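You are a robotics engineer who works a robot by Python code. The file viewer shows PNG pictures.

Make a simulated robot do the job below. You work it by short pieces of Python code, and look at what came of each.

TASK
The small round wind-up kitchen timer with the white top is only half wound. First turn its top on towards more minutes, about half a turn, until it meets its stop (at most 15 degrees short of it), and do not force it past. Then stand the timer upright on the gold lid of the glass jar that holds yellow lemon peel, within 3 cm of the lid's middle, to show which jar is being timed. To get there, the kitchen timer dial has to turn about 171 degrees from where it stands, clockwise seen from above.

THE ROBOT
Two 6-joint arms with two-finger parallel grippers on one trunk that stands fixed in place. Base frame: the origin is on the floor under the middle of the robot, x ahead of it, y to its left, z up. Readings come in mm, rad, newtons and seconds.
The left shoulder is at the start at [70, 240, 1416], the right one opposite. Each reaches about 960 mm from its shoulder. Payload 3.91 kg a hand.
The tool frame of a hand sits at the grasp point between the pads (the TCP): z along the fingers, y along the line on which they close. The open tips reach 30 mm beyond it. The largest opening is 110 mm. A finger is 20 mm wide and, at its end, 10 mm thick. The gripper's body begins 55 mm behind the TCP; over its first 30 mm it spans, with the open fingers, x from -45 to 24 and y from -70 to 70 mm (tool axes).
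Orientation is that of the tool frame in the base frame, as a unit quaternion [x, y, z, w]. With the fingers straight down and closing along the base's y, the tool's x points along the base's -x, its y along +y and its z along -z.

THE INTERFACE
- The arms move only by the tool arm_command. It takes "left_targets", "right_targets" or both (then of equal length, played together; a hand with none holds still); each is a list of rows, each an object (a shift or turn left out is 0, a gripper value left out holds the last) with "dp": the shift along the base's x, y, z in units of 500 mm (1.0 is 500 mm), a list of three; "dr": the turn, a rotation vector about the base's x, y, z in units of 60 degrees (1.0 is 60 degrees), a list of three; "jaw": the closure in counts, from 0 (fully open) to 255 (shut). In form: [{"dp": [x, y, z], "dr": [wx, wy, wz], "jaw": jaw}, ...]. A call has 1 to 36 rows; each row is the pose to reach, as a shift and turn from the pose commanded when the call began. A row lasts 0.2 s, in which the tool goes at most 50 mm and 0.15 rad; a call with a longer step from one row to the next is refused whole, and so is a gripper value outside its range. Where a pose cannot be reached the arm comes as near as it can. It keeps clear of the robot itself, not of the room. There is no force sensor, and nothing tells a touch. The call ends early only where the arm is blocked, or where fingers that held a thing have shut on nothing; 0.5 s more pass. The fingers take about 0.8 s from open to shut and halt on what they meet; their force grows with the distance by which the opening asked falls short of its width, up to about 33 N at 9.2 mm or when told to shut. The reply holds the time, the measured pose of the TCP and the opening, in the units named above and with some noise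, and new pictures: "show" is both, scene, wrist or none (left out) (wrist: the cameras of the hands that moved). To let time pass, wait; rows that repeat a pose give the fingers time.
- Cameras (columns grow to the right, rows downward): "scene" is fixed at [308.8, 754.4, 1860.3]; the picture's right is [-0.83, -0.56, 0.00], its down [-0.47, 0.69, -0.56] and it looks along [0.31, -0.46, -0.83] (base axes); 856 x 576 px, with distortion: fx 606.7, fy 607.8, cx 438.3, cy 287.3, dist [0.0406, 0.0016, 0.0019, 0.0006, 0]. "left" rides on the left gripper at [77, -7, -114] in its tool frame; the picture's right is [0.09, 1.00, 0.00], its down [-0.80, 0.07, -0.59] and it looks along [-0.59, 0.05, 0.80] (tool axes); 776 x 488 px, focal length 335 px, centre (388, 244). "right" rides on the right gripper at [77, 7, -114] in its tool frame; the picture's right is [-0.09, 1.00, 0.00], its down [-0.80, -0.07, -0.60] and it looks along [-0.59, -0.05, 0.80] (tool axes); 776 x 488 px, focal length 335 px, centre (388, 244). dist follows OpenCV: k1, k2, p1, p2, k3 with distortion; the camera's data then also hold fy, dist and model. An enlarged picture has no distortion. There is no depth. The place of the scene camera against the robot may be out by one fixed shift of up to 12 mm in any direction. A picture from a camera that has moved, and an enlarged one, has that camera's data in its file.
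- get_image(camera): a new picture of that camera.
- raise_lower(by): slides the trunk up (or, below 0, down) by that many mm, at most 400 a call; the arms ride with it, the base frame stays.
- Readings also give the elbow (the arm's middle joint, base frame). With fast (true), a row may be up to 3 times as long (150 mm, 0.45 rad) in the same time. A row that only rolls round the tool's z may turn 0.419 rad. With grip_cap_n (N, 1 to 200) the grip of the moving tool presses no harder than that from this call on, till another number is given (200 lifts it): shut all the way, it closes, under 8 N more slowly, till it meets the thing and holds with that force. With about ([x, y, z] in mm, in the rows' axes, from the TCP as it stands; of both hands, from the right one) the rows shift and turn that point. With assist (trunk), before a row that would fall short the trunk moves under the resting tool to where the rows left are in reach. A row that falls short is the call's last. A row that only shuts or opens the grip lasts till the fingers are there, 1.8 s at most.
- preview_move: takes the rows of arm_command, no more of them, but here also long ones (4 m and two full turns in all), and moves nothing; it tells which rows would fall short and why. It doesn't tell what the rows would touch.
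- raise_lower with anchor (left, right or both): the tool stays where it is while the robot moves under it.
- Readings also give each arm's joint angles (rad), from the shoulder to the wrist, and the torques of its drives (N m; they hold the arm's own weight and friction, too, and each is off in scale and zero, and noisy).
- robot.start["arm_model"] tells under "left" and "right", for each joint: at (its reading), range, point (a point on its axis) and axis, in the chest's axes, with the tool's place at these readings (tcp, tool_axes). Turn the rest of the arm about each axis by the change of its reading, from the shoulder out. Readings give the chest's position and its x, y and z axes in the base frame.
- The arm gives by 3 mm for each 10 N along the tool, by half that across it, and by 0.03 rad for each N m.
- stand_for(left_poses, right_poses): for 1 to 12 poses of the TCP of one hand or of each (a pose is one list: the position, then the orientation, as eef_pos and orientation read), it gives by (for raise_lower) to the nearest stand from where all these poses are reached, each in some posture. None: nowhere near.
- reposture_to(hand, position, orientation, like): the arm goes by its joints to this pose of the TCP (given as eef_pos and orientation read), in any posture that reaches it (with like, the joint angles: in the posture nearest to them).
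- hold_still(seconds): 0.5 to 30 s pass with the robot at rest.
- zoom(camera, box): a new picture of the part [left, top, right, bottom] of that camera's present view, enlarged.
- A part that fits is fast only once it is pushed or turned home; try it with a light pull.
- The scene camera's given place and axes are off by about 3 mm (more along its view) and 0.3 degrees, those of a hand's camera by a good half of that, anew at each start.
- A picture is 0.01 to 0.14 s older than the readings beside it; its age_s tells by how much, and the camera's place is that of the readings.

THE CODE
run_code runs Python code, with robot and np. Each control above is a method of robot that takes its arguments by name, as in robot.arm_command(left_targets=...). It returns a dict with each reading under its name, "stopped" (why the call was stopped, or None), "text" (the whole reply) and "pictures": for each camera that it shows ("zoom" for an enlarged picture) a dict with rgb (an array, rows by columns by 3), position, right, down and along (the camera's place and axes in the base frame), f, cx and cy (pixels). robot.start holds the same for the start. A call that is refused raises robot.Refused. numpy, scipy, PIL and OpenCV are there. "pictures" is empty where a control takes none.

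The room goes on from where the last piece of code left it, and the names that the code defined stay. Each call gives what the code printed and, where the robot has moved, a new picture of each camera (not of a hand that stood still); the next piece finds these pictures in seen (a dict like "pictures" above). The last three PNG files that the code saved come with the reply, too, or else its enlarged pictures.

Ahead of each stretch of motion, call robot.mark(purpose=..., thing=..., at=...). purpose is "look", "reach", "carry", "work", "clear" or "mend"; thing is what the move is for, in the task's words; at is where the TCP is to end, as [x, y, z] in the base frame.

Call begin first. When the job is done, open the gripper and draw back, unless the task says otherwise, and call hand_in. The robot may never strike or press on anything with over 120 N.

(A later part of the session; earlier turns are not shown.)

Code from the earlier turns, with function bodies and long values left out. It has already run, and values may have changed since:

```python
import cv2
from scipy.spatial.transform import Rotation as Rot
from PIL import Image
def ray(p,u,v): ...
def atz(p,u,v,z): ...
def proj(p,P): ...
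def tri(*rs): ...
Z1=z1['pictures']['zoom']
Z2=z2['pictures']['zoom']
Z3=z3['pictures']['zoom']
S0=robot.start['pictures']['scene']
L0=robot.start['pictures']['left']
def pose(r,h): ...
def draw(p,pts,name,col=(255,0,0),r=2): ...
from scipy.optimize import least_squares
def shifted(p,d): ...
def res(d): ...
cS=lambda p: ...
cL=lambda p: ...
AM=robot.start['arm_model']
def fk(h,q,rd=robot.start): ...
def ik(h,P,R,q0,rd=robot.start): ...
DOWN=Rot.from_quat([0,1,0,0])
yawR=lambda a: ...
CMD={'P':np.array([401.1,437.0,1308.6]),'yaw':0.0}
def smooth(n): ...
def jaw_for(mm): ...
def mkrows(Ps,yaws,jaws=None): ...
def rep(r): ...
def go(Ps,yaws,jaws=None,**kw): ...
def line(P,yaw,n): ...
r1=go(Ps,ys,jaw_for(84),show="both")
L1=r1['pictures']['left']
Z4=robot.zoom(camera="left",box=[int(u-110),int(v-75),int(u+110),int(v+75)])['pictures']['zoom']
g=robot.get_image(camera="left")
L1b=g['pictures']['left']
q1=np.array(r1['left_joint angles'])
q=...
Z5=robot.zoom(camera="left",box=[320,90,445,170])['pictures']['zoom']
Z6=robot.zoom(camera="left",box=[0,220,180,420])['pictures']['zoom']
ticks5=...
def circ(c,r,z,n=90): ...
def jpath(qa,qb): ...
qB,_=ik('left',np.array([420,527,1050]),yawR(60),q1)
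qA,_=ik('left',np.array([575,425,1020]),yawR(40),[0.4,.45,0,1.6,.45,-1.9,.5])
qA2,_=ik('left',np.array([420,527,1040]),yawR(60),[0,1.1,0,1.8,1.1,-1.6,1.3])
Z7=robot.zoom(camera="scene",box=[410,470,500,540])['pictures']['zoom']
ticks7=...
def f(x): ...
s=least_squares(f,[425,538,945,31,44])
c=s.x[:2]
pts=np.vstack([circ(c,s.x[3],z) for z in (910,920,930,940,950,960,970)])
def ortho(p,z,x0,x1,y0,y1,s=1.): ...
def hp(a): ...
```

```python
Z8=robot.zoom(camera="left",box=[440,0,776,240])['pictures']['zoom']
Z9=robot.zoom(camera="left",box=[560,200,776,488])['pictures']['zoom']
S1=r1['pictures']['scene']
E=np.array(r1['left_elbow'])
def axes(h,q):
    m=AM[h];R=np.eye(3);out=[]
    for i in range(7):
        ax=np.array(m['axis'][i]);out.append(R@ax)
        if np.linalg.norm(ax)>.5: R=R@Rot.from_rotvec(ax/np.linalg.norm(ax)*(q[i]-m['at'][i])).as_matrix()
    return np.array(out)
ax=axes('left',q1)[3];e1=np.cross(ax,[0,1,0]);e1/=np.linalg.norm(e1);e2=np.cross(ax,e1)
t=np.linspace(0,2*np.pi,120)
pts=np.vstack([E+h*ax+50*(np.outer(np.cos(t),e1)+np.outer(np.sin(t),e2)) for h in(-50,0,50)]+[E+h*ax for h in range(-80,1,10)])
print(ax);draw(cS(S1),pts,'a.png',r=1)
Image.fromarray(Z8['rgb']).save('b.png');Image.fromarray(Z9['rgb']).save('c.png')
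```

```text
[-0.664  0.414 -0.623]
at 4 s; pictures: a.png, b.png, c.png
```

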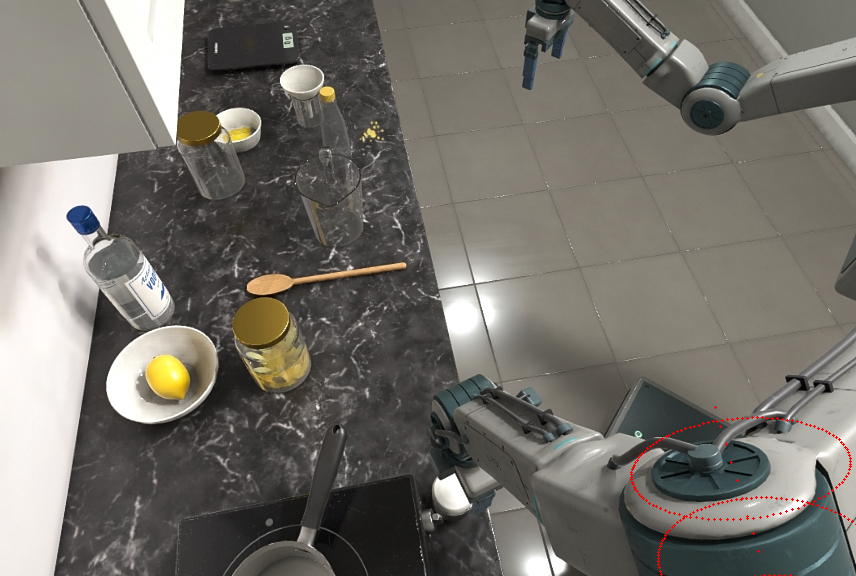

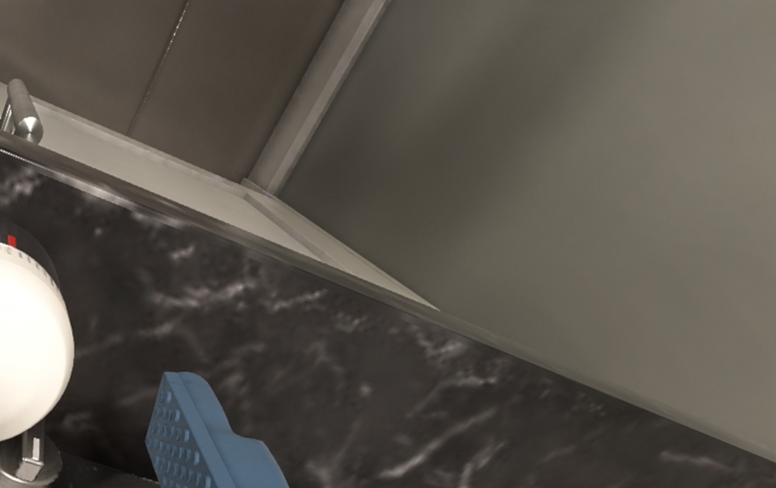

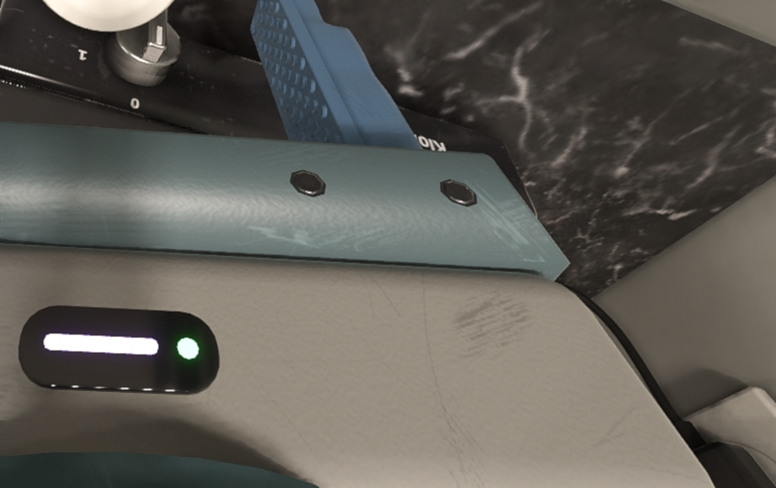

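```python
W=[atz(cL(Z9),600,295,905),atz(cL(Z9),775,178,905),atz(cL(Z8),247,178,0),atz(cL(Z8),341,2,0)]
print(W)
e=atz(cL(L1),775,224,905)-atz(cL(L1),215,2,905);e/=np.linalg.norm(e);print(e)
print([w@e for w in W])
print('elbow',[round(float(fk('left',q1+(qA2-q1)*s)[2][3]@e)) for s in np.linspace(0,1,11)])
```

```text
[array([212.787, 975.718, 905.   ]), array([116.078, 876.912, 905.   ]), array([110.791, 842.438,   0.   ]), array([-54.945, 672.886,   0.   ])]
[-0.711  0.703  0.   ]
[np.float64(534.5199699546417), np.float64(533.8504462413749), np.float64(513.377660973494), np.float64(512.0740233370238)]
elbow [285, 316, 344, 367, 385, 399, 406, 408, 403, 393, 377]
at 4 s; pictures: none, as the robot has not moved
```

```python
Pt=np.array([425.2,537.6,1036.])
qA3,_=ik('left',Pt,yawR(60),qA2)
robot.mark(purpose="reach",thing="kitchen timer",at=Pt.tolist())
r2=robot.reposture_to(hand="left",position=Pt.tolist(),orientation=yawR(60).as_quat().tolist(),like=qA3.tolist())
CMD['P']=Pt.copy();rep(r2);print(r2['text'])
Z10=robot.zoom(camera="left",box=[270,70,490,220])['pictures']['zoom']
```

```text
t 6.5 stop None P [ 424.2  538.9 1036.4] cmd {'P': array([ 425.2,  537.6, 1036. ]), 'yaw': 60.0} zyx [60.002 -0.099  0.057] gap 84.0
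 q [-0.126, 1.129, 0.0, 1.857, 1.108, -1.566, 1.306] tau [6.54, 28.63, 0.86, 2.32, -0.11, -0.08, -0.05] chest [3.4, 2.6, 1414.3]
clock: 6.5
left_eef_pos: [424.2, 538.9, 1036.4]
left_orientation: [-0.5, 0.866, 0.0, 0.001]
left_finger_gap: 84.0
left_joint angles: [-0.126, 1.129, 0.0, 1.857, 1.108, -1.566, 1.306]
left_joint torques: [6.54, 28.63, 0.86, 2.32, -0.11, -0.08, -0.05]
left_elbow: [67.5, 612.0, 1237.7]
right_eef_pos: [724.6, -239.3, 1102.4]
right_orientation: [0.0, 1.0, -0.001, 0.0]
right_finger_gap: 109.8
right_joint angles: [0.838, 0.0, 0.0, 1.183, 0.0, -2.019, -0.002]
right_joint torques: [26.93, -0.21, 0.88, 8.54, -0.3, -0.51, -0.1]
right_elbow: [386.4, -243.6, 1156.9]
trunk travel left (down, up): [-911.0, 29.0]
chest position: [3.4, 2.6, 1414.3]
chest axes: [[1.0, 0.0, -0.003], [0.0, 1.0, -0.0014], [0.003, 0.0014, 1.0]]
at 7 s; pictures: scene, left, 021_zoom.png
```

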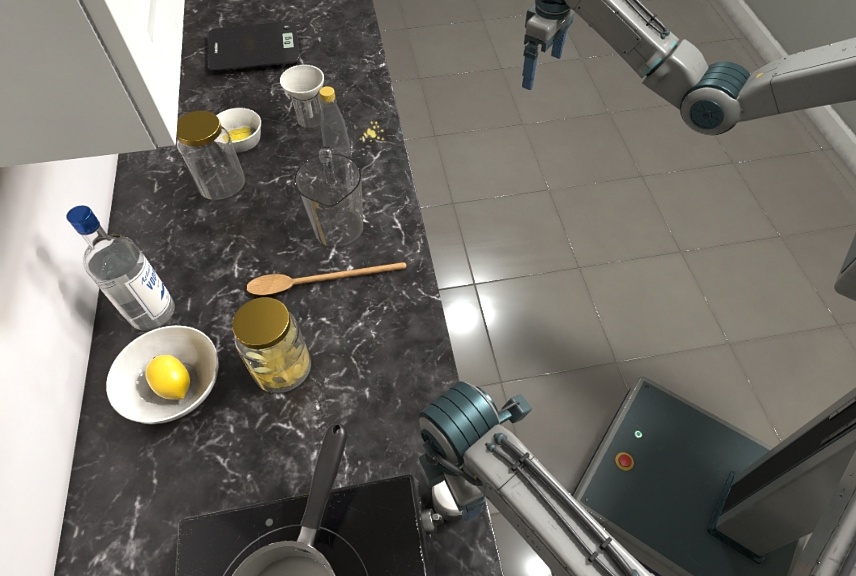

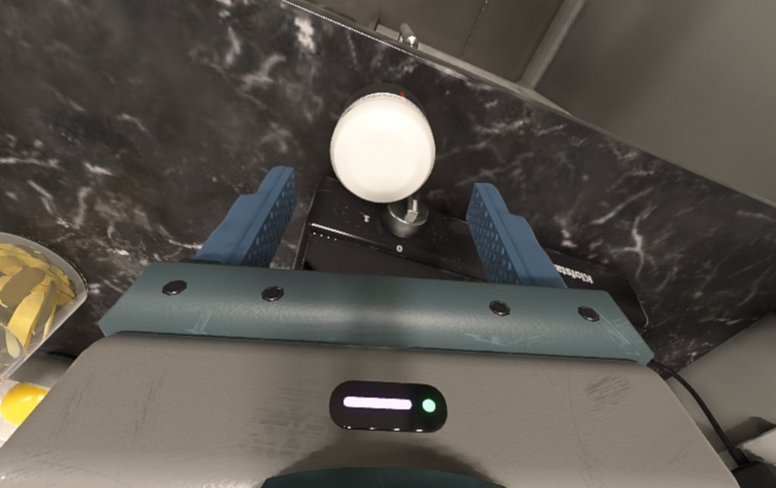

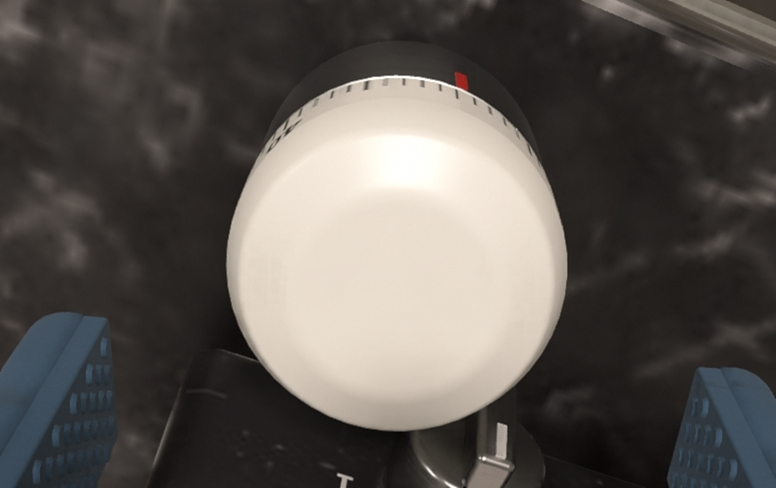

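```python
print(tri(ray(cL(Z2),274,130),ray(cL(Z4),457,92),ray(cL(Z10),461,73)))
print(proj(cL(Z10),[[424.8+31.25*np.cos(np.radians(a)),538.5+31.25*np.sin(np.radians(a)),945] for a in (254.5,224.5)]))
Ps,ys=line([425.3,538.0,976],60,5)
robot.mark(purpose="reach",thing="kitchen timer's white top",at=[425.3,538,976])
r3=go(Ps,ys,jaw_for(76),show="wrist")
Z11=robot.zoom(camera="left",box=[270,90,490,240])['pictures']['zoom']
```

```text
(array([401.002, 514.2  , 941.231]), [np.float64(0.6572790912389507), np.float64(0.352703465243084), np.float64(0.4600085523389984)])
[[370.2    87.881]
 [460.132  97.308]]
t 8.0 stop None P [424.9 537.  976.8] cmd {'P': array([425.3, 538. , 976. ]), 'yaw': 60.0} zyx [60.001 -0.057 -0.099] gap 75.6
 q [-0.115, 0.965, 0.0, 1.768, 0.955, -1.564, 1.21] tau [6.76, 26.18, 0.53, 3.17, -0.11, 0.2, 0.06] chest [3.3, 2.6, 1414.3]
at 8 s; pictures: scene, left, 024_zoom.png
```

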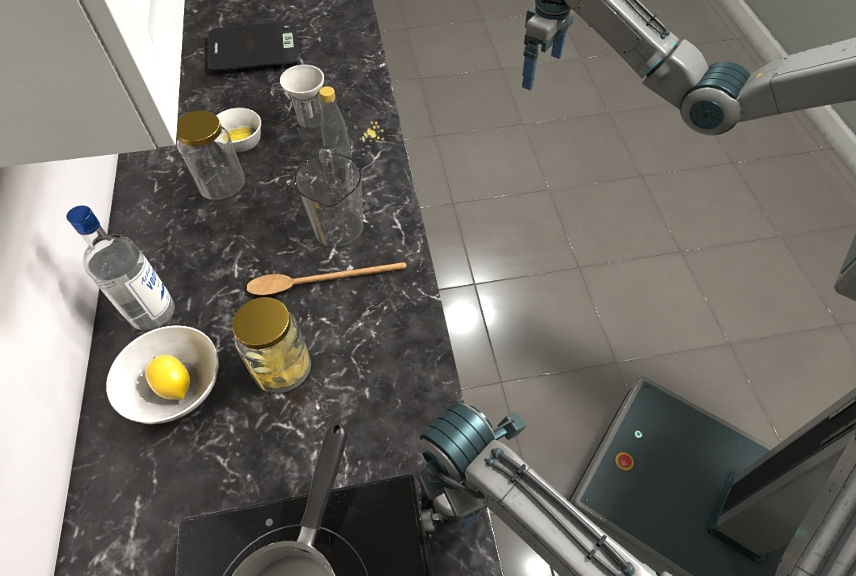

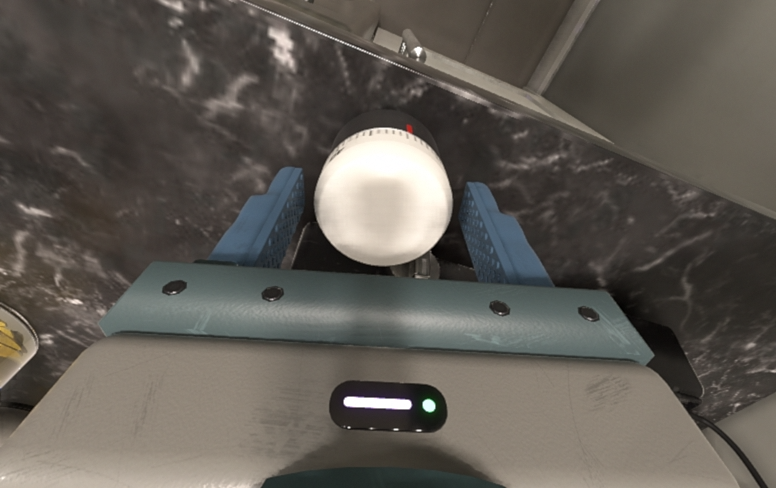

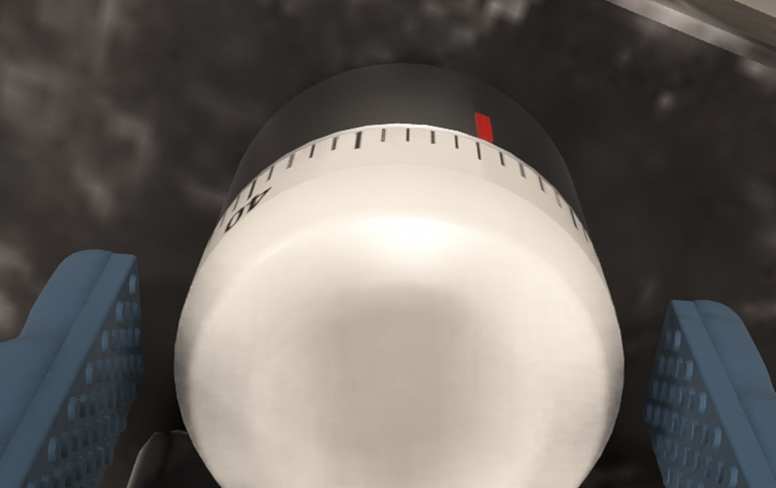

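```python
ticks11={40:(251,186),39:(270,172),38:(291,160),37:(312,151),36:(334,143),35:(358,140),34:(384,135),33:(408,134),32:(433,136),31:(457,142),30:(479,151),29:(503,158),28:(524,169),27:(543,184),26:(560,200),25:(576,219)}
def f(x):
    out=[]
    for p,T,w in ((cL(Z5),ticks5,1/9),(cL(Z11),ticks11,1/7)):
        for m,uv in T.items():
            a=np.radians(x[4]+6*m)
            out+=list((proj(p,[x[0]+x[3]*np.cos(a),x[1]+x[3]*np.sin(a),x[2]])[0]-uv)*w)
    return out
s=least_squares(f,[425,538,945,31,44]);print(s.x,np.abs(s.fun).max())
P,R=pose(r3,'left')
for z in (940,945,950,955):
    pts=np.array([atz(cL(Z11),*uv,z) for uv in ticks11.values()])
    g=least_squares(lambda x:np.hypot(pts[:,0]-x[0],pts[:,1]-x[1])-x[2],[426,537,31]);print(z,g.x,R.inv().apply([g.x[0],g.x[1],z]-P))
print('red',tri(ray(cL(Z2),274,130),ray(cL(Z4),457,92),ray(cL(Z10),461,73),ray(cL(Z11),482,115)))
def oncyl(p,u,v,c,r):
    o,d=ray(p,u,v);oc=o[:2]-c;A=d[:2]@d[:2];B=2*oc@d[:2];C=oc@oc-r*r
    t=(-B-np.sqrt(max(B*B-4*A*C,0)))/(2*A);X=o+t*d
    return X,np.degrees(np.arctan2(X[1]-c[1],X[0]-c[0]))%360
for n,uv in (('seam',(408,124)),('bottom',(410,63)),('redlow',(482,115)),('redhi',(486,140))):
    print(n,oncyl(cL(Z11),*uv,s.x[:2],s.x[3]))
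print(proj(cL(Z11),[P+R.apply([x,y*37.8,30]) for x in(-10,10) for y in(-1,1)]))
```

```text
[426.567 541.222 938.594  32.7    44.42 ] 0.802717950968177
940 [427.059 541.342  33.48 ] [-4.877  0.365 36.795]
945 [425.83  538.897  32.372] [-2.139  0.198 31.798]
950 [424.601 536.452  31.263] [ 0.598  0.031 26.801]
955 [423.372 534.006  30.154] [ 3.335 -0.136 21.804]
red (array([401.497, 515.015, 936.645]), [np.float64(0.7912975768858376), np.float64(0.547453862083295), np.float64(0.396705373626291), np.float64(0.546523138368952)])
seam (array([411.891, 512.001, 933.886]), np.float64(243.33248475589056))
bottom (array([411.761, 512.066, 902.006]), np.float64(243.07774861933964))
redlow (array([402.697, 518.873, 922.128]), np.float64(223.11499155822926))
redhi (array([402.685, 518.885, 933.676]), np.float64(223.0849899716829))
[[147.107 381.367]
 [635.744 417.964]
 [138.836 259.249]
 [664.456 301.649]]
at 8 s; pictures: none, as the robot has not moved
```

```python
def fitring(p,T,z):
    pts=np.array([atz(p,*uv,z)[:2] for uv in T.values()]);m=np.array(list(T))
    g=least_squares(lambda x:(np.c_[x[0]+x[2]*np.cos(np.radians(x[3]+6*m)),x[1]+x[2]*np.sin(np.radians(x[3]+6*m))]-pts).ravel(),[*pts.mean(0),31,44])
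    return g.x,round(float(np.abs(g.fun).max()),2)
for z in (935,940,945,950):
    print(z,fitring(cS(Z7),ticks7,z),fitring(cL(Z5),ticks5,z),fitring(cL(Z11),ticks11,z))
Z12=robot.zoom(camera="left",box=[315,100,455,190])['pictures']['zoom']
Z13=robot.zoom(camera="scene",box=[410,470,500,540])['pictures']['zoom']
```

```text
935 (array([428.214, 534.959,  31.362,  44.693]), 0.41) (array([426.808, 542.417,  32.752,  44.325]), 0.22) (array([428.004, 543.212,  34.019,  44.516]), 0.36)
940 (array([427.545, 536.157,  31.192,  44.693]), 0.41) (array([425.801, 540.468,  32.012,  44.325]), 0.21) (array([426.784, 540.785,  32.929,  44.516]), 0.35)
945 (array([426.876, 537.356,  31.023,  44.693]), 0.41) (array([424.793, 538.519,  31.271,  44.325]), 0.21) (array([425.564, 538.358,  31.838,  44.516]), 0.34)
950 (array([426.207, 538.554,  30.853,  44.693]), 0.4) (array([423.786, 536.57 ,  30.531,  44.325]), 0.2) (array([424.344, 535.931,  30.748,  44.516]), 0.32)
at 8 s; pictures: 026_zoom.png, 027_zoom.png
```

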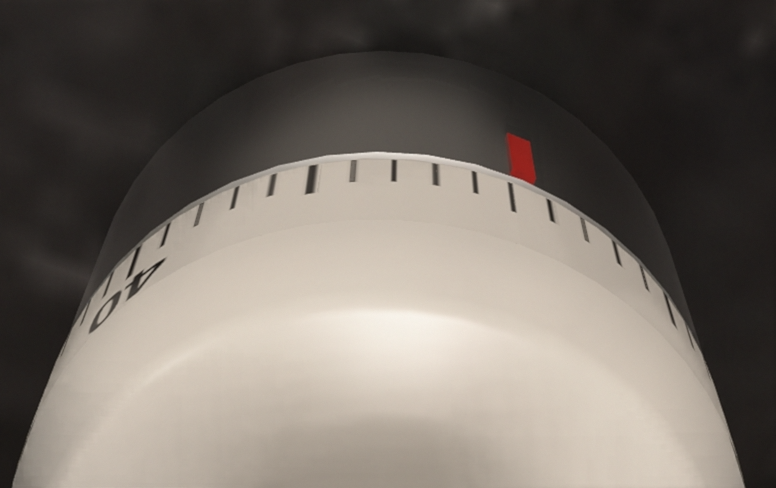

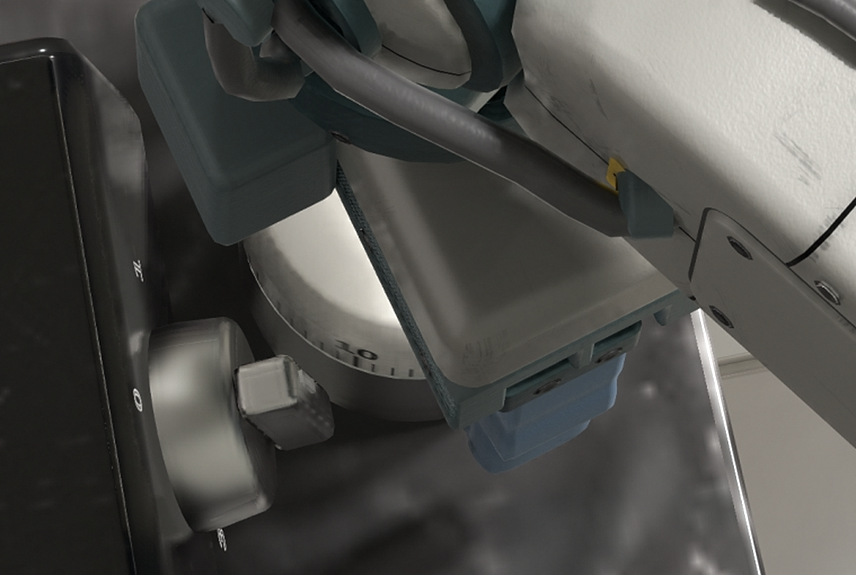

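```python
robot.mark(purpose="reach",thing="kitchen timer's white top",at=CMD['P'].tolist())
r4=go([CMD['P']],[60],255,show="wrist")
Z14=robot.zoom(camera="left",box=[270,90,490,240])['pictures']['zoom']
```

```text
t 10.1 stop None P [425.1 537.6 975.9] cmd {'P': array([425.3, 538. , 976. ]), 'yaw': 60.0} zyx [60.002  0.042 -0.157] gap 60.8
 q [-0.108, 0.96, 0.0, 1.763, 0.951, -1.573, 1.204] tau [6.89, 26.27, 0.37, 3.98, -0.14, 0.03, 0.02] chest [3.3, 2.8, 1414.3]
at 10 s; pictures: scene, left, 029_zoom.png
```

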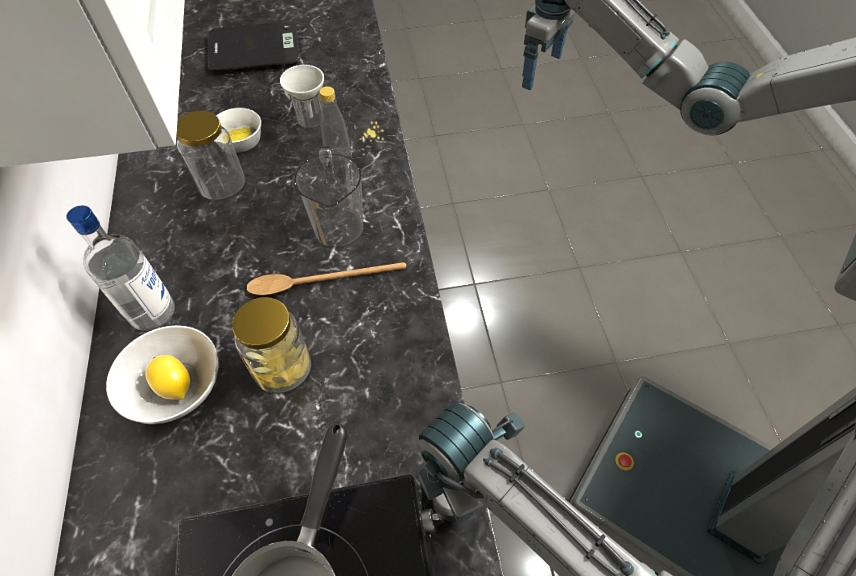

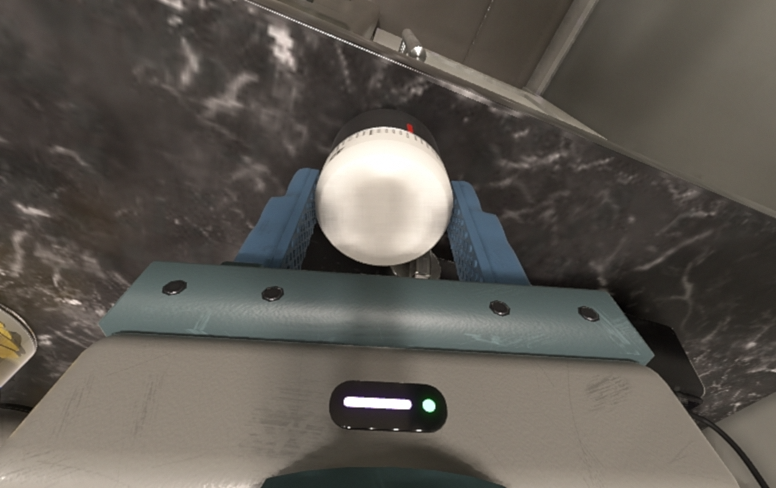

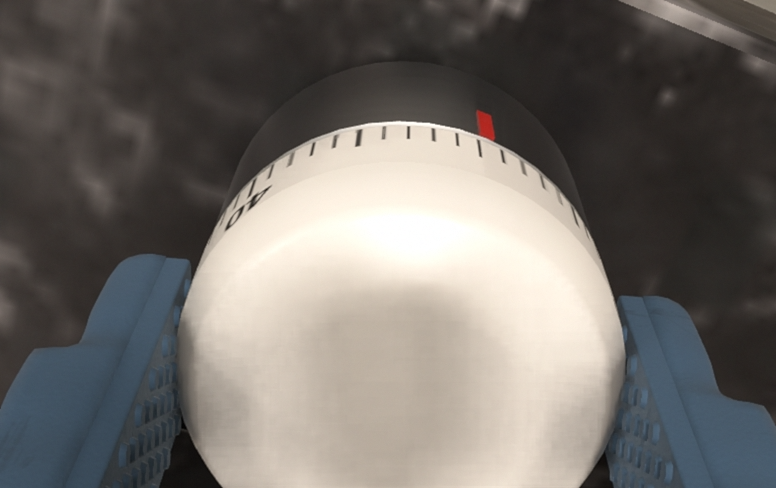

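```python
def bez(C,s):
    C=[np.array(c,float) for c in C];out=[]
    for t in s:
        Q=C
        while len(Q)>1: Q=[a*(1-t)+b*t for a,b in zip(Q,Q[1:])]
        out.append(Q[0])
    return out
s=smooth(12)
Ps=bez([CMD['P'],[432,528,1018],[556,444,1018],[565,440,973]],s)
ys=[60+(18-60)*(3*k*k-2*k**3) for k in np.clip(np.arange(1,13)/11,0,1)]
print(np.c_[Ps,ys])
print(robot.preview_move(left_targets=mkrows(Ps,ys))['text'])
robot.mark(purpose="carry",thing="kitchen timer, clear of the hob knob for winding",at=[565,440,973])
r5=go(Ps,ys,show="both")
Z15=robot.zoom(camera="left",box=[270,90,490,240])['pictures']['zoom']
u,v=proj(cS(S0),[565,440,945])[0]
Z16=robot.zoom(camera="scene",box=[int(u-70),int(v-48),int(u+70),int(v+48)])['pictures']['zoom']
```

```text
[[ 425.83   537.325  978.43    59.022]
 [ 428.625  534.622  984.641   56.34 ]
 [ 436.146  528.48   992.6     52.332]
 [ 450.116  517.984 1000.145   47.378]
 [ 470.289  503.5   1005.408   41.856]
 [ 494.288  486.75  1007.125   36.144]
 [ 518.392  470.276 1004.839   30.622]
 [ 538.859  456.559  998.978   25.668]
 [ 553.245  447.147  990.809   21.66 ]
 [ 561.201  442.143  982.26    18.978]
 [ 564.337  440.328  975.604   18.   ]
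 [ 565.     440.     973.      18.   ]]
every row is in reach
t 12.8 stop None P [565.1 440.5 975.4] cmd {'P': array([565., 440., 973.]), 'yaw': 18.0} zyx [17.945  0.018  0.113] gap 60.8
 q [0.347, 0.461, 0.0, 1.527, 0.454, -1.876, 0.295] tau [13.59, 13.42, 0.36, 4.83, 0.13, 0.33, 0.02] chest [3.9, 1.3, 1414.2]
at 13 s; pictures: scene, left, 033_zoom.png, 034_zoom.png
```

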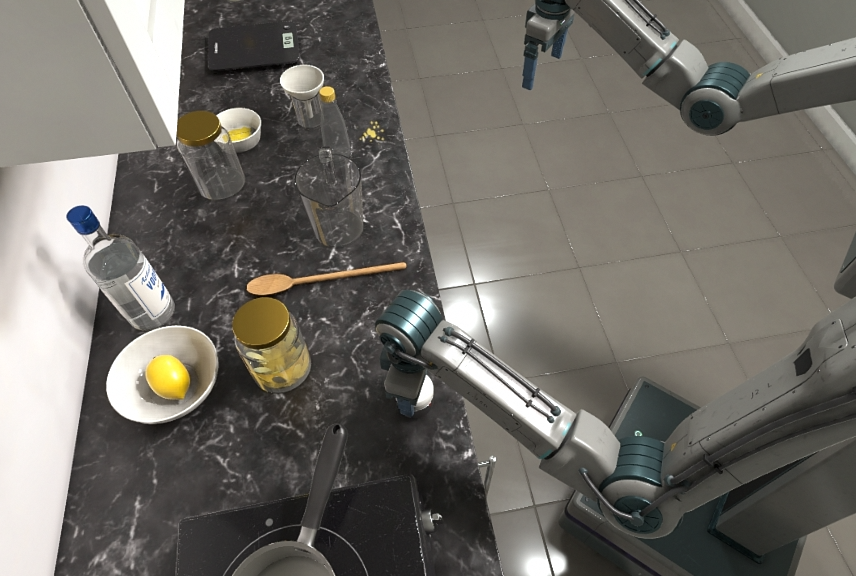

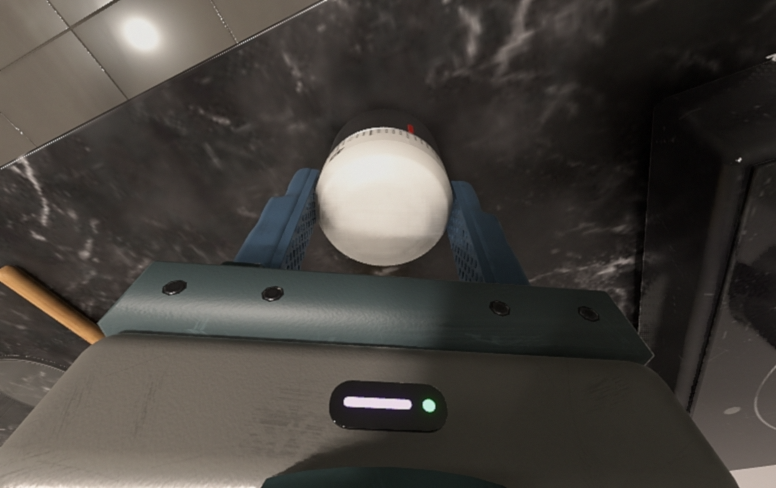

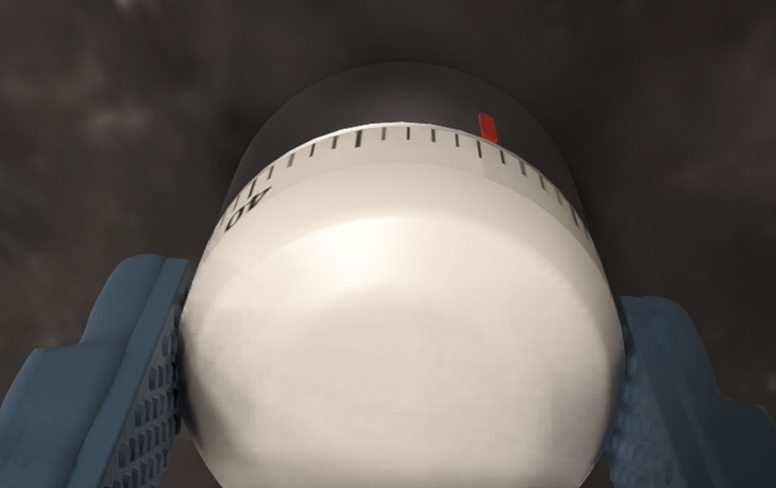

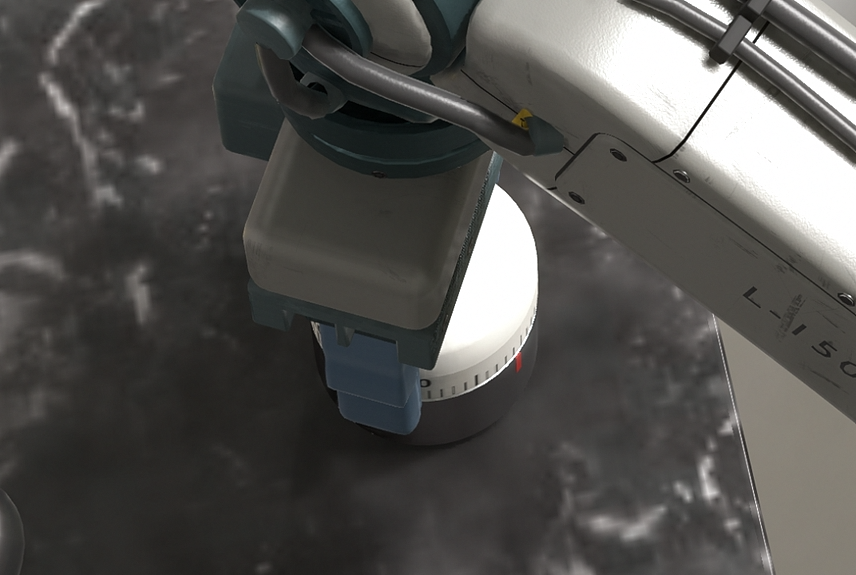

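```python
robot.mark(purpose="work",thing="kitchen timer dial",at=[565,440,973])
Ps,ys=line([565,440,972.5],18-40,6)
r6=go(Ps,ys,show="wrist")
Z17=robot.zoom(camera="left",box=[270,90,490,240])['pictures']['zoom']
BOX=[int(u-70),int(v-48),int(u+70),int(v+48)]
Z18=robot.zoom(camera="scene",box=BOX)['pictures']['zoom']
```

```text
t 14.6 stop None P [565.3 440.4 975.4] cmd {'P': array([565. , 440. , 972.5]), 'yaw': -22.0} zyx [-21.901   0.112   0.022] gap 60.8
 q [0.347, 0.463, 0.0, 1.525, 0.456, -1.876, -0.407] tau [11.74, 14.12, 0.71, 3.19, -0.37, 0.0, 0.01] chest [4.5, -0.1, 1414.6]
at 15 s; pictures: scene, left, 037_zoom.png, 038_zoom.png
```

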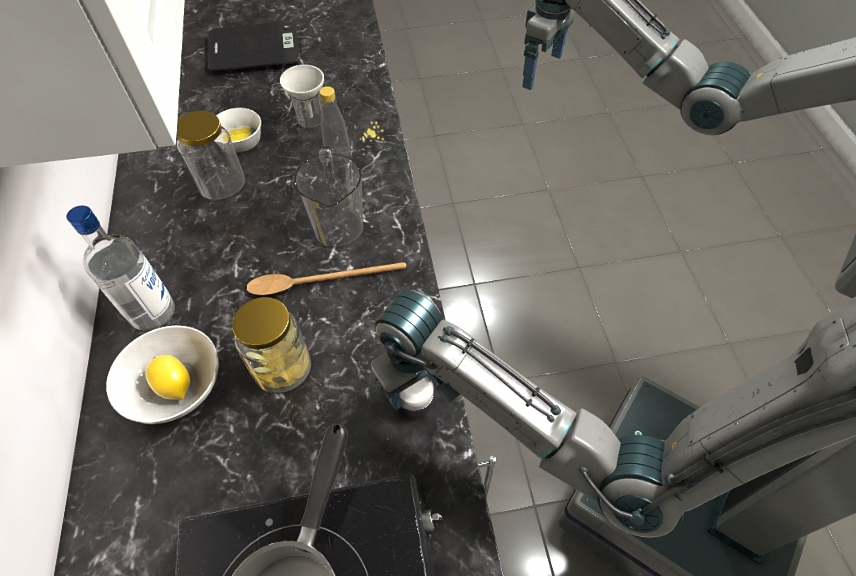

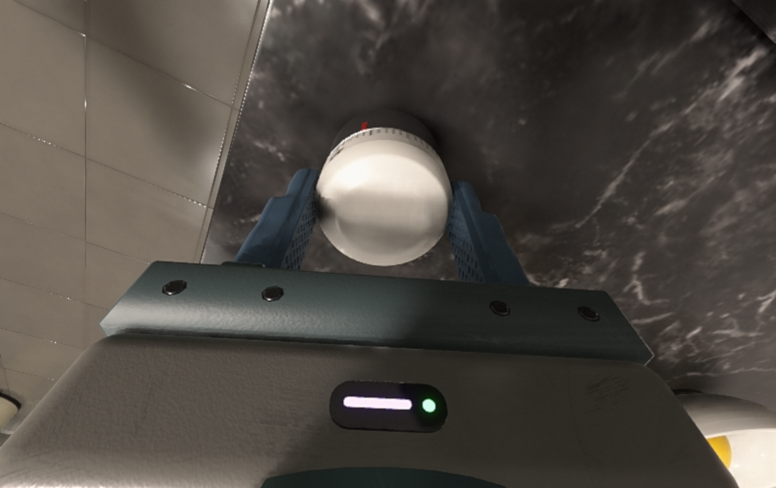

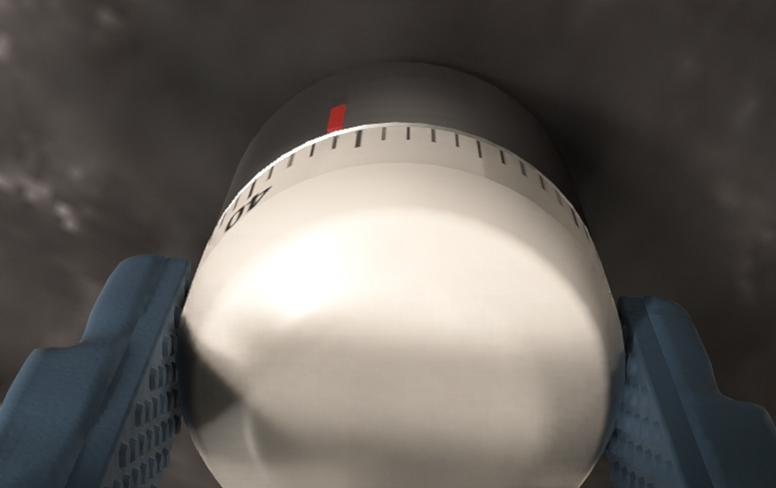

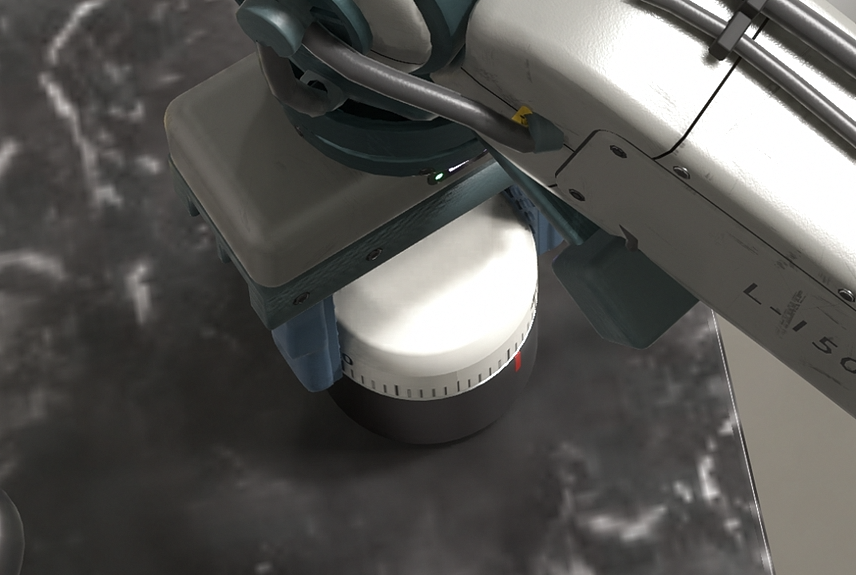

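```python
Ps,ys=line([565,440,972.5],-22-131.5,13)
print(np.radians(np.abs(np.diff(ys)).max()),robot.preview_move(left_targets=mkrows(Ps,ys))['text'])
robot.mark(purpose="work",thing="kitchen timer dial",at=[565,440,973])
r7=go(Ps,ys,show="both")
Z19=robot.zoom(camera="left",box=[270,90,490,240])['pictures']['zoom']
Z20=robot.zoom(camera="scene",box=BOX)['pictures']['zoom']
```

```text
0.264297822254098 every row is in reach
t 17.7 stop None P [564.9 440.4 975.4] cmd {'P': array([565. , 440. , 972.5]), 'yaw': -153.5} zyx [-153.401    0.      -0.   ] gap 60.8
 q [0.346, 0.463, 0.0, 1.527, 0.456, -1.874, -2.698] tau [11.41, 14.76, 0.81, 4.24, -0.14, 0.12, 0.02] chest [4.4, -0.0, 1414.6]
at 18 s; pictures: scene, left, 042_zoom.png, 043_zoom.png
```

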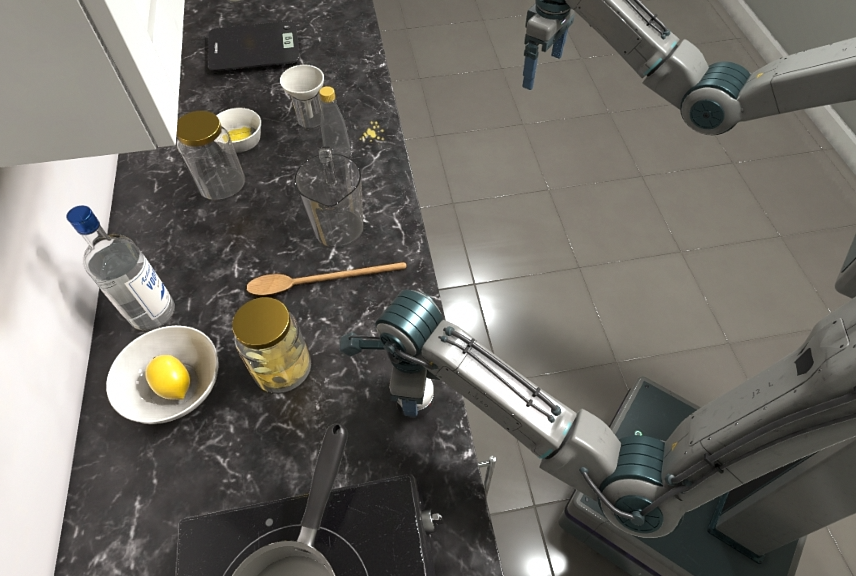

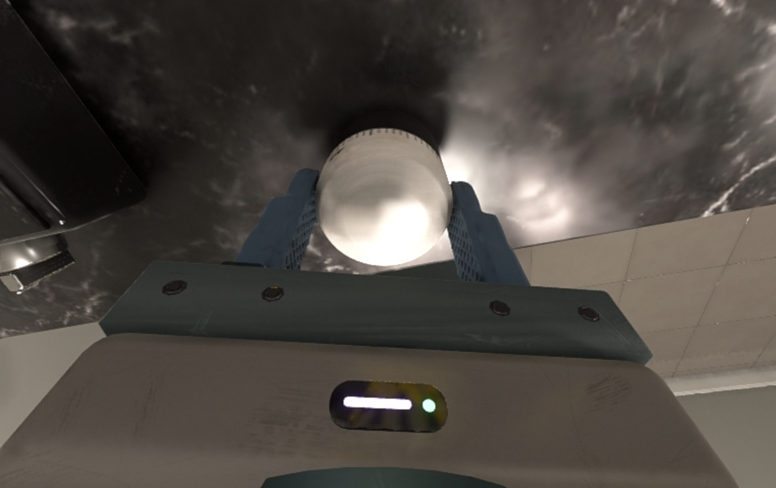

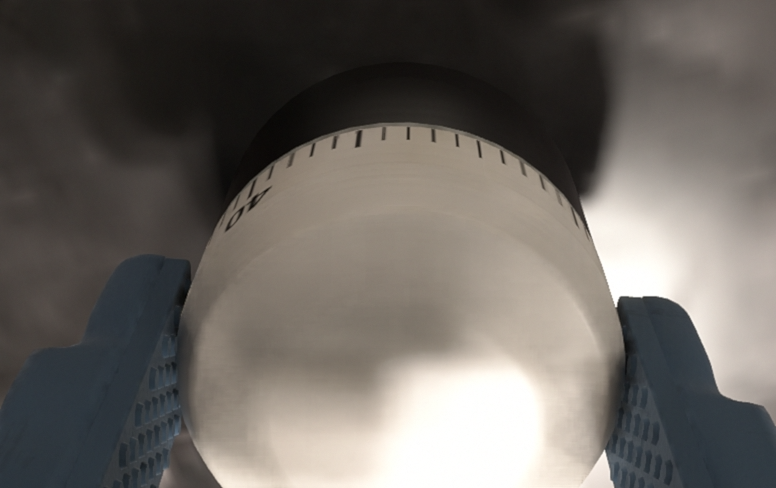

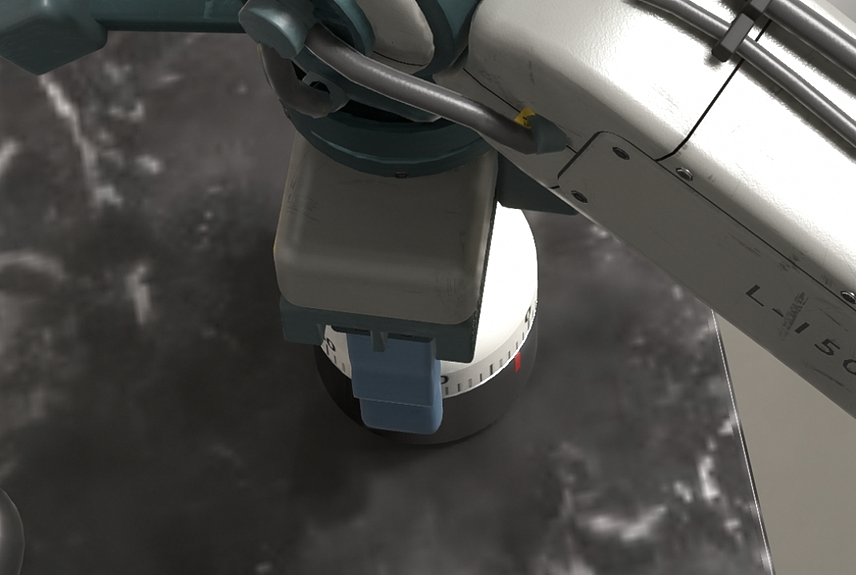

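```python
lid=[(240,190),(250,150),(275,118),(310,95),(345,82),(385,77),(420,83),(455,101),(478,128),(487,165),(480,200),(455,240),(420,268),(380,284),(340,289),(300,282),(265,258),(245,225)]
bot3=[(400,494),(440,499),(480,494),(520,476),(555,445),(578,410),(587,375)]
bot6=[(10,57),(60,59),(120,76),(170,104),(215,143),(237,185)]
def rr(p,uv,z,c,r):
    pts=np.array([atz(p,*a,z) for a in uv]);return np.hypot(pts[:,0]-c[0],pts[:,1]-c[1])-r
for zb_ in (908,912):
    s=least_squares(lambda x:np.r_[rr(cS(Z3),lid,x[2],x,x[3]),rr(cS(Z3),bot3,zb_,x,x[4]),rr(cL(Z6),bot6,zb_,x,x[4])],[740,480,1060,40,50])
    print(s.x,s.fun)
J=s.x
draw(cS(Z3),np.vstack([circ(J,J[3],J[2]),circ(J,J[4],912),circ(J,J[4],J[2]-40)]),'a.png',r=1)
Z21=robot.zoom(camera="scene",box=[400,375,460,420])['pictures']['zoom']
Image.fromarray(Z21['rgb']).save('b.png')
print('vodka cap',atz(cS(S0),82,215,1200),'base',atz(cS(S0),150,308,908))
```

```text
[ 792.251  517.096 1067.073   41.954   46.943] [-0.549  0.565  0.693  0.092 -0.071  0.055 -0.175 -0.094  0.14   0.15
 -0.012  0.128  0.273  0.175  0.225  0.147 -0.734 -1.008  0.757 -0.319
 -0.414 -0.62  -0.605  0.651  1.844 -0.633 -0.819 -0.353 -0.922 -0.192
  1.626]
[ 791.308  517.157 1068.338   41.886   49.091] [-0.216  0.821  0.849  0.134 -0.137 -0.123 -0.439 -0.428 -0.219 -0.186
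 -0.288 -0.036  0.23   0.25   0.405  0.42  -0.391 -0.645 -0.411 -1.271
 -1.303 -1.605 -1.878 -1.029 -0.274 -0.682  0.796  2.299  1.921  1.833
  1.604]
vodka cap [1036.8    569.197 1200.   ] base [1075.684  561.454  908.   ]
at 18 s; pictures: a.png, b.png
```

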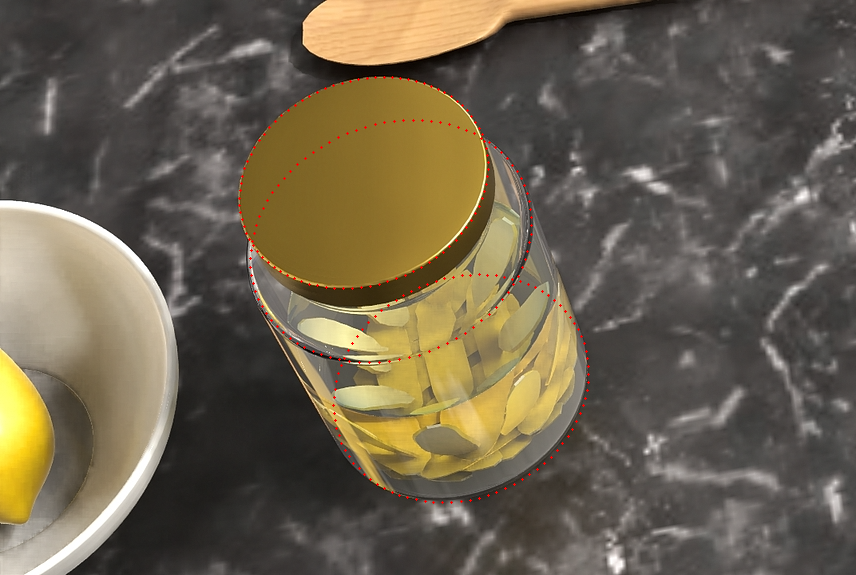

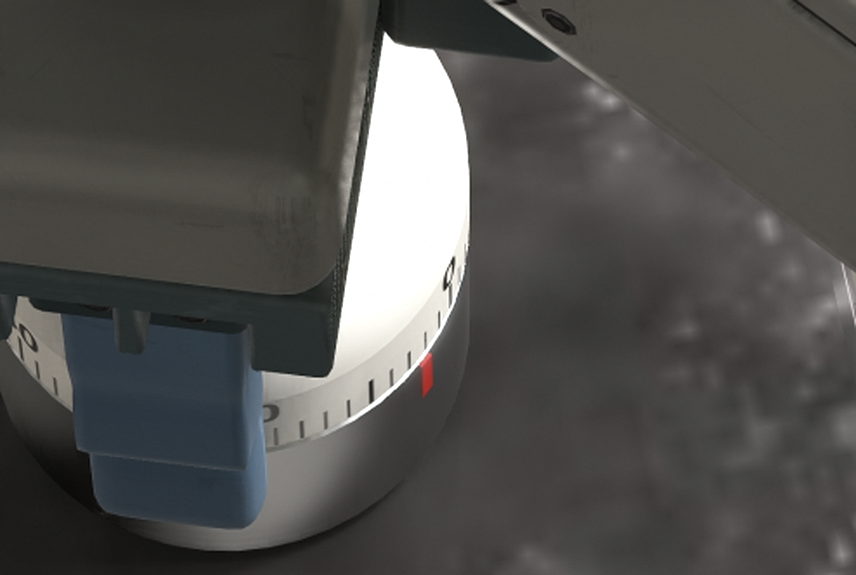

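```python
q=np.array(r7['left_joint angles']);print(fk('left',q,r7)[0],r7['left_eef_pos'])
for dz in (0,-60,-100):
    rd=dict(r7);rd['chest position']=np.array(r7['chest position'])+[0,0,dz]
    q=np.array(r7['left_joint angles'])
    for P in [(565,440,975),(580,445,1030),(620,458,1090),(690,482,1150),(740,500,1170),(786,515,1165),(786,515,1137),(792,517,1137)]:
        q,e=ik('left',np.array(P),yawR(-140),q,rd);print(dz,P,q,round(e,1))
print(robot.stand_for(left_poses=[[788,516,z]+yawR(-140).as_quat().tolist() for z in (1137,1170,1200)])['text'])
```

```text
[562.505 437.728 979.154] [564.9, 440.4, 975.4]
0 (565, 440, 975) [ 0.352  0.461  0.     1.506  0.452 -1.864 -2.473] 0.0
0 (580, 445, 1030) [ 0.437  0.484  0.     1.531  0.477 -1.973 -2.463] 0.0
0 (620, 458, 1090) [ 0.592  0.486  0.     1.431  0.459 -2.007 -2.512] 13.1
0 (690, 482, 1150) [ 0.877  0.435  0.     1.119  0.31  -2.007 -2.647] 10.3
0 (740, 500, 1170) [ 1.071  0.403  0.     0.828  0.203 -1.927 -2.73 ] 0.0
0 (786, 515, 1165) [ 1.379  0.37   0.     0.213  0.07  -1.605 -2.804] 0.0
0 (786, 515, 1137) [ 1.395  0.367  0.     0.105  0.064 -1.509 -2.809] 1.3
0 (792, 517, 1137) [ 1.395  0.367  0.     0.105  0.064 -1.5   -2.808] 6.7
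-60 (565, 440, 975) [ 0.403  0.5    0.     1.596  0.506 -1.995 -2.43 ] 0.0
-60 (580, 445, 1030) [ 0.465  0.547  0.     1.608  0.575 -2.007 -2.413] 22.8
-60 (620, 458, 1090) [ 0.622  0.542  0.     1.489  0.549 -2.007 -2.477] 44.8
-60 (690, 482, 1150) [ 0.977  0.439  0.     1.066  0.291 -2.007 -2.673] 39.8
-60 (740, 500, 1170) [ 1.16   0.404  0.     0.825  0.176 -2.007 -2.742] 3.3
-60 (786, 515, 1165) [ 1.421  0.373  0.     0.296  0.056 -1.727 -2.804] 0.0
-60 (786, 515, 1137) [ 1.389  0.372  0.     0.281  0.067 -1.683 -2.802] 0.0
-60 (792, 517, 1137) [ 1.478  0.369  0.     0.105  0.034 -1.584 -2.81 ] 2.8
-100 (565, 440, 975) [ 0.416  0.549  0.     1.649  0.584 -2.007 -2.391] 17.5
-100 (580, 445, 1030) [ 0.476  0.607  0.     1.661  0.67  -2.007 -2.367] 41.8
-100 (620, 458, 1090) [ 0.639  0.588  0.     1.533  0.625 -2.007 -2.443] 64.6
-100 (690, 482, 1150) [ 1.076  0.43   0.     0.981  0.248 -2.007 -2.704] 57.2
-100 (740, 500, 1170) [ 1.263  0.397  0.     0.73   0.133 -2.007 -2.766] 15.0
-100 (786, 515, 1165) [ 1.492  0.372  0.     0.266  0.03  -1.764 -2.808] 0.0
-100 (786, 515, 1137) [ 1.439  0.373  0.     0.294  0.05  -1.742 -2.805] 0.0
-100 (792, 517, 1137) [ 1.534  0.369  0.     0.105  0.014 -1.637 -2.811] 2.4
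by: None
at 18 s; pictures: scene
```

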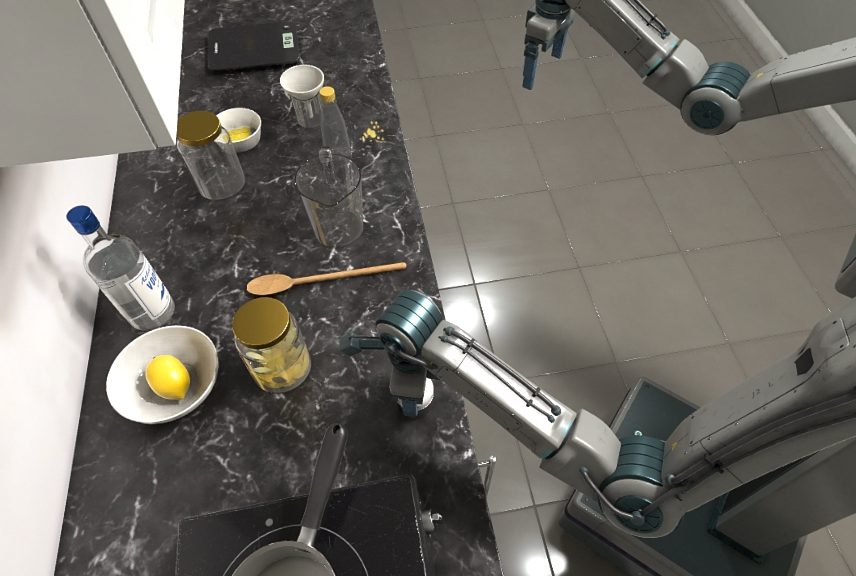

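```python
rad=np.array([722,277,0.]);rad/=np.linalg.norm(rad)
lean_ax=np.cross(rad,[0,0,1.])  # positive: fingertips swing outward
def ori(yaw,lean): return Rot.from_rotvec(lean_ax*np.radians(lean))*yawR(yaw)
print(ori(0,5).apply([0,0,1]))
CMD['R']=yawR(CMD['yaw'])
def rows2(Ps,Rs,jaws=None):
    out=[]
    for i,(P,R) in enumerate(zip(Ps,Rs)):
        r={'dp':((np.array(P)-CMD['P'])/500).tolist(),'dr':((R*CMD['R'].inv()).as_rotvec()/np.radians(60)).tolist()}
        if jaws is not None: r['jaw']=int(jaws if np.isscalar(jaws) else jaws[i])
        out.append(r)
    return out
Jc=np.array([792,517,0.])
for short,lean in ((0,0),(5,0),(10,0),(15,0),(20,0),(8,1.5),(8,3)):
    T=Jc-rad*short
    Ps=[[600,450,1080],[720,490,1165],T+[0,0,1165],T+[0,0,1135]]
    Rs=[ori(-145,8),ori(-135,5),ori(-130,lean),ori(-130,lean)]
    print(short,lean,robot.preview_move(left_targets=rows2(Ps,Rs))['text'],'|',robot.stand_for(left_poses=[list(map(float,Ps[i]))+Rs[i].as_quat().tolist() for i in (2,3)])['text'])
```

```text
[ 0.081  0.031 -0.996]
0 0 left hand would fall short: row 3, 4 (row 3: the arm is stretched; short by 3.0 mm and 0.0 rad; the last pose is in reach with the trunk moved by -100.0 mm; with assist the robot looks for a place from which the rows are in reach) | by: None
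5 0 every row is in reach | by: None
10 0 every row is in reach | by: None
15 0 every row is in reach | by: None
20 0 every row is in reach | by: None
8 1.5 every row is in reach | by: None
8 3 every row is in reach | by: None
at 18 s; pictures: scene
```

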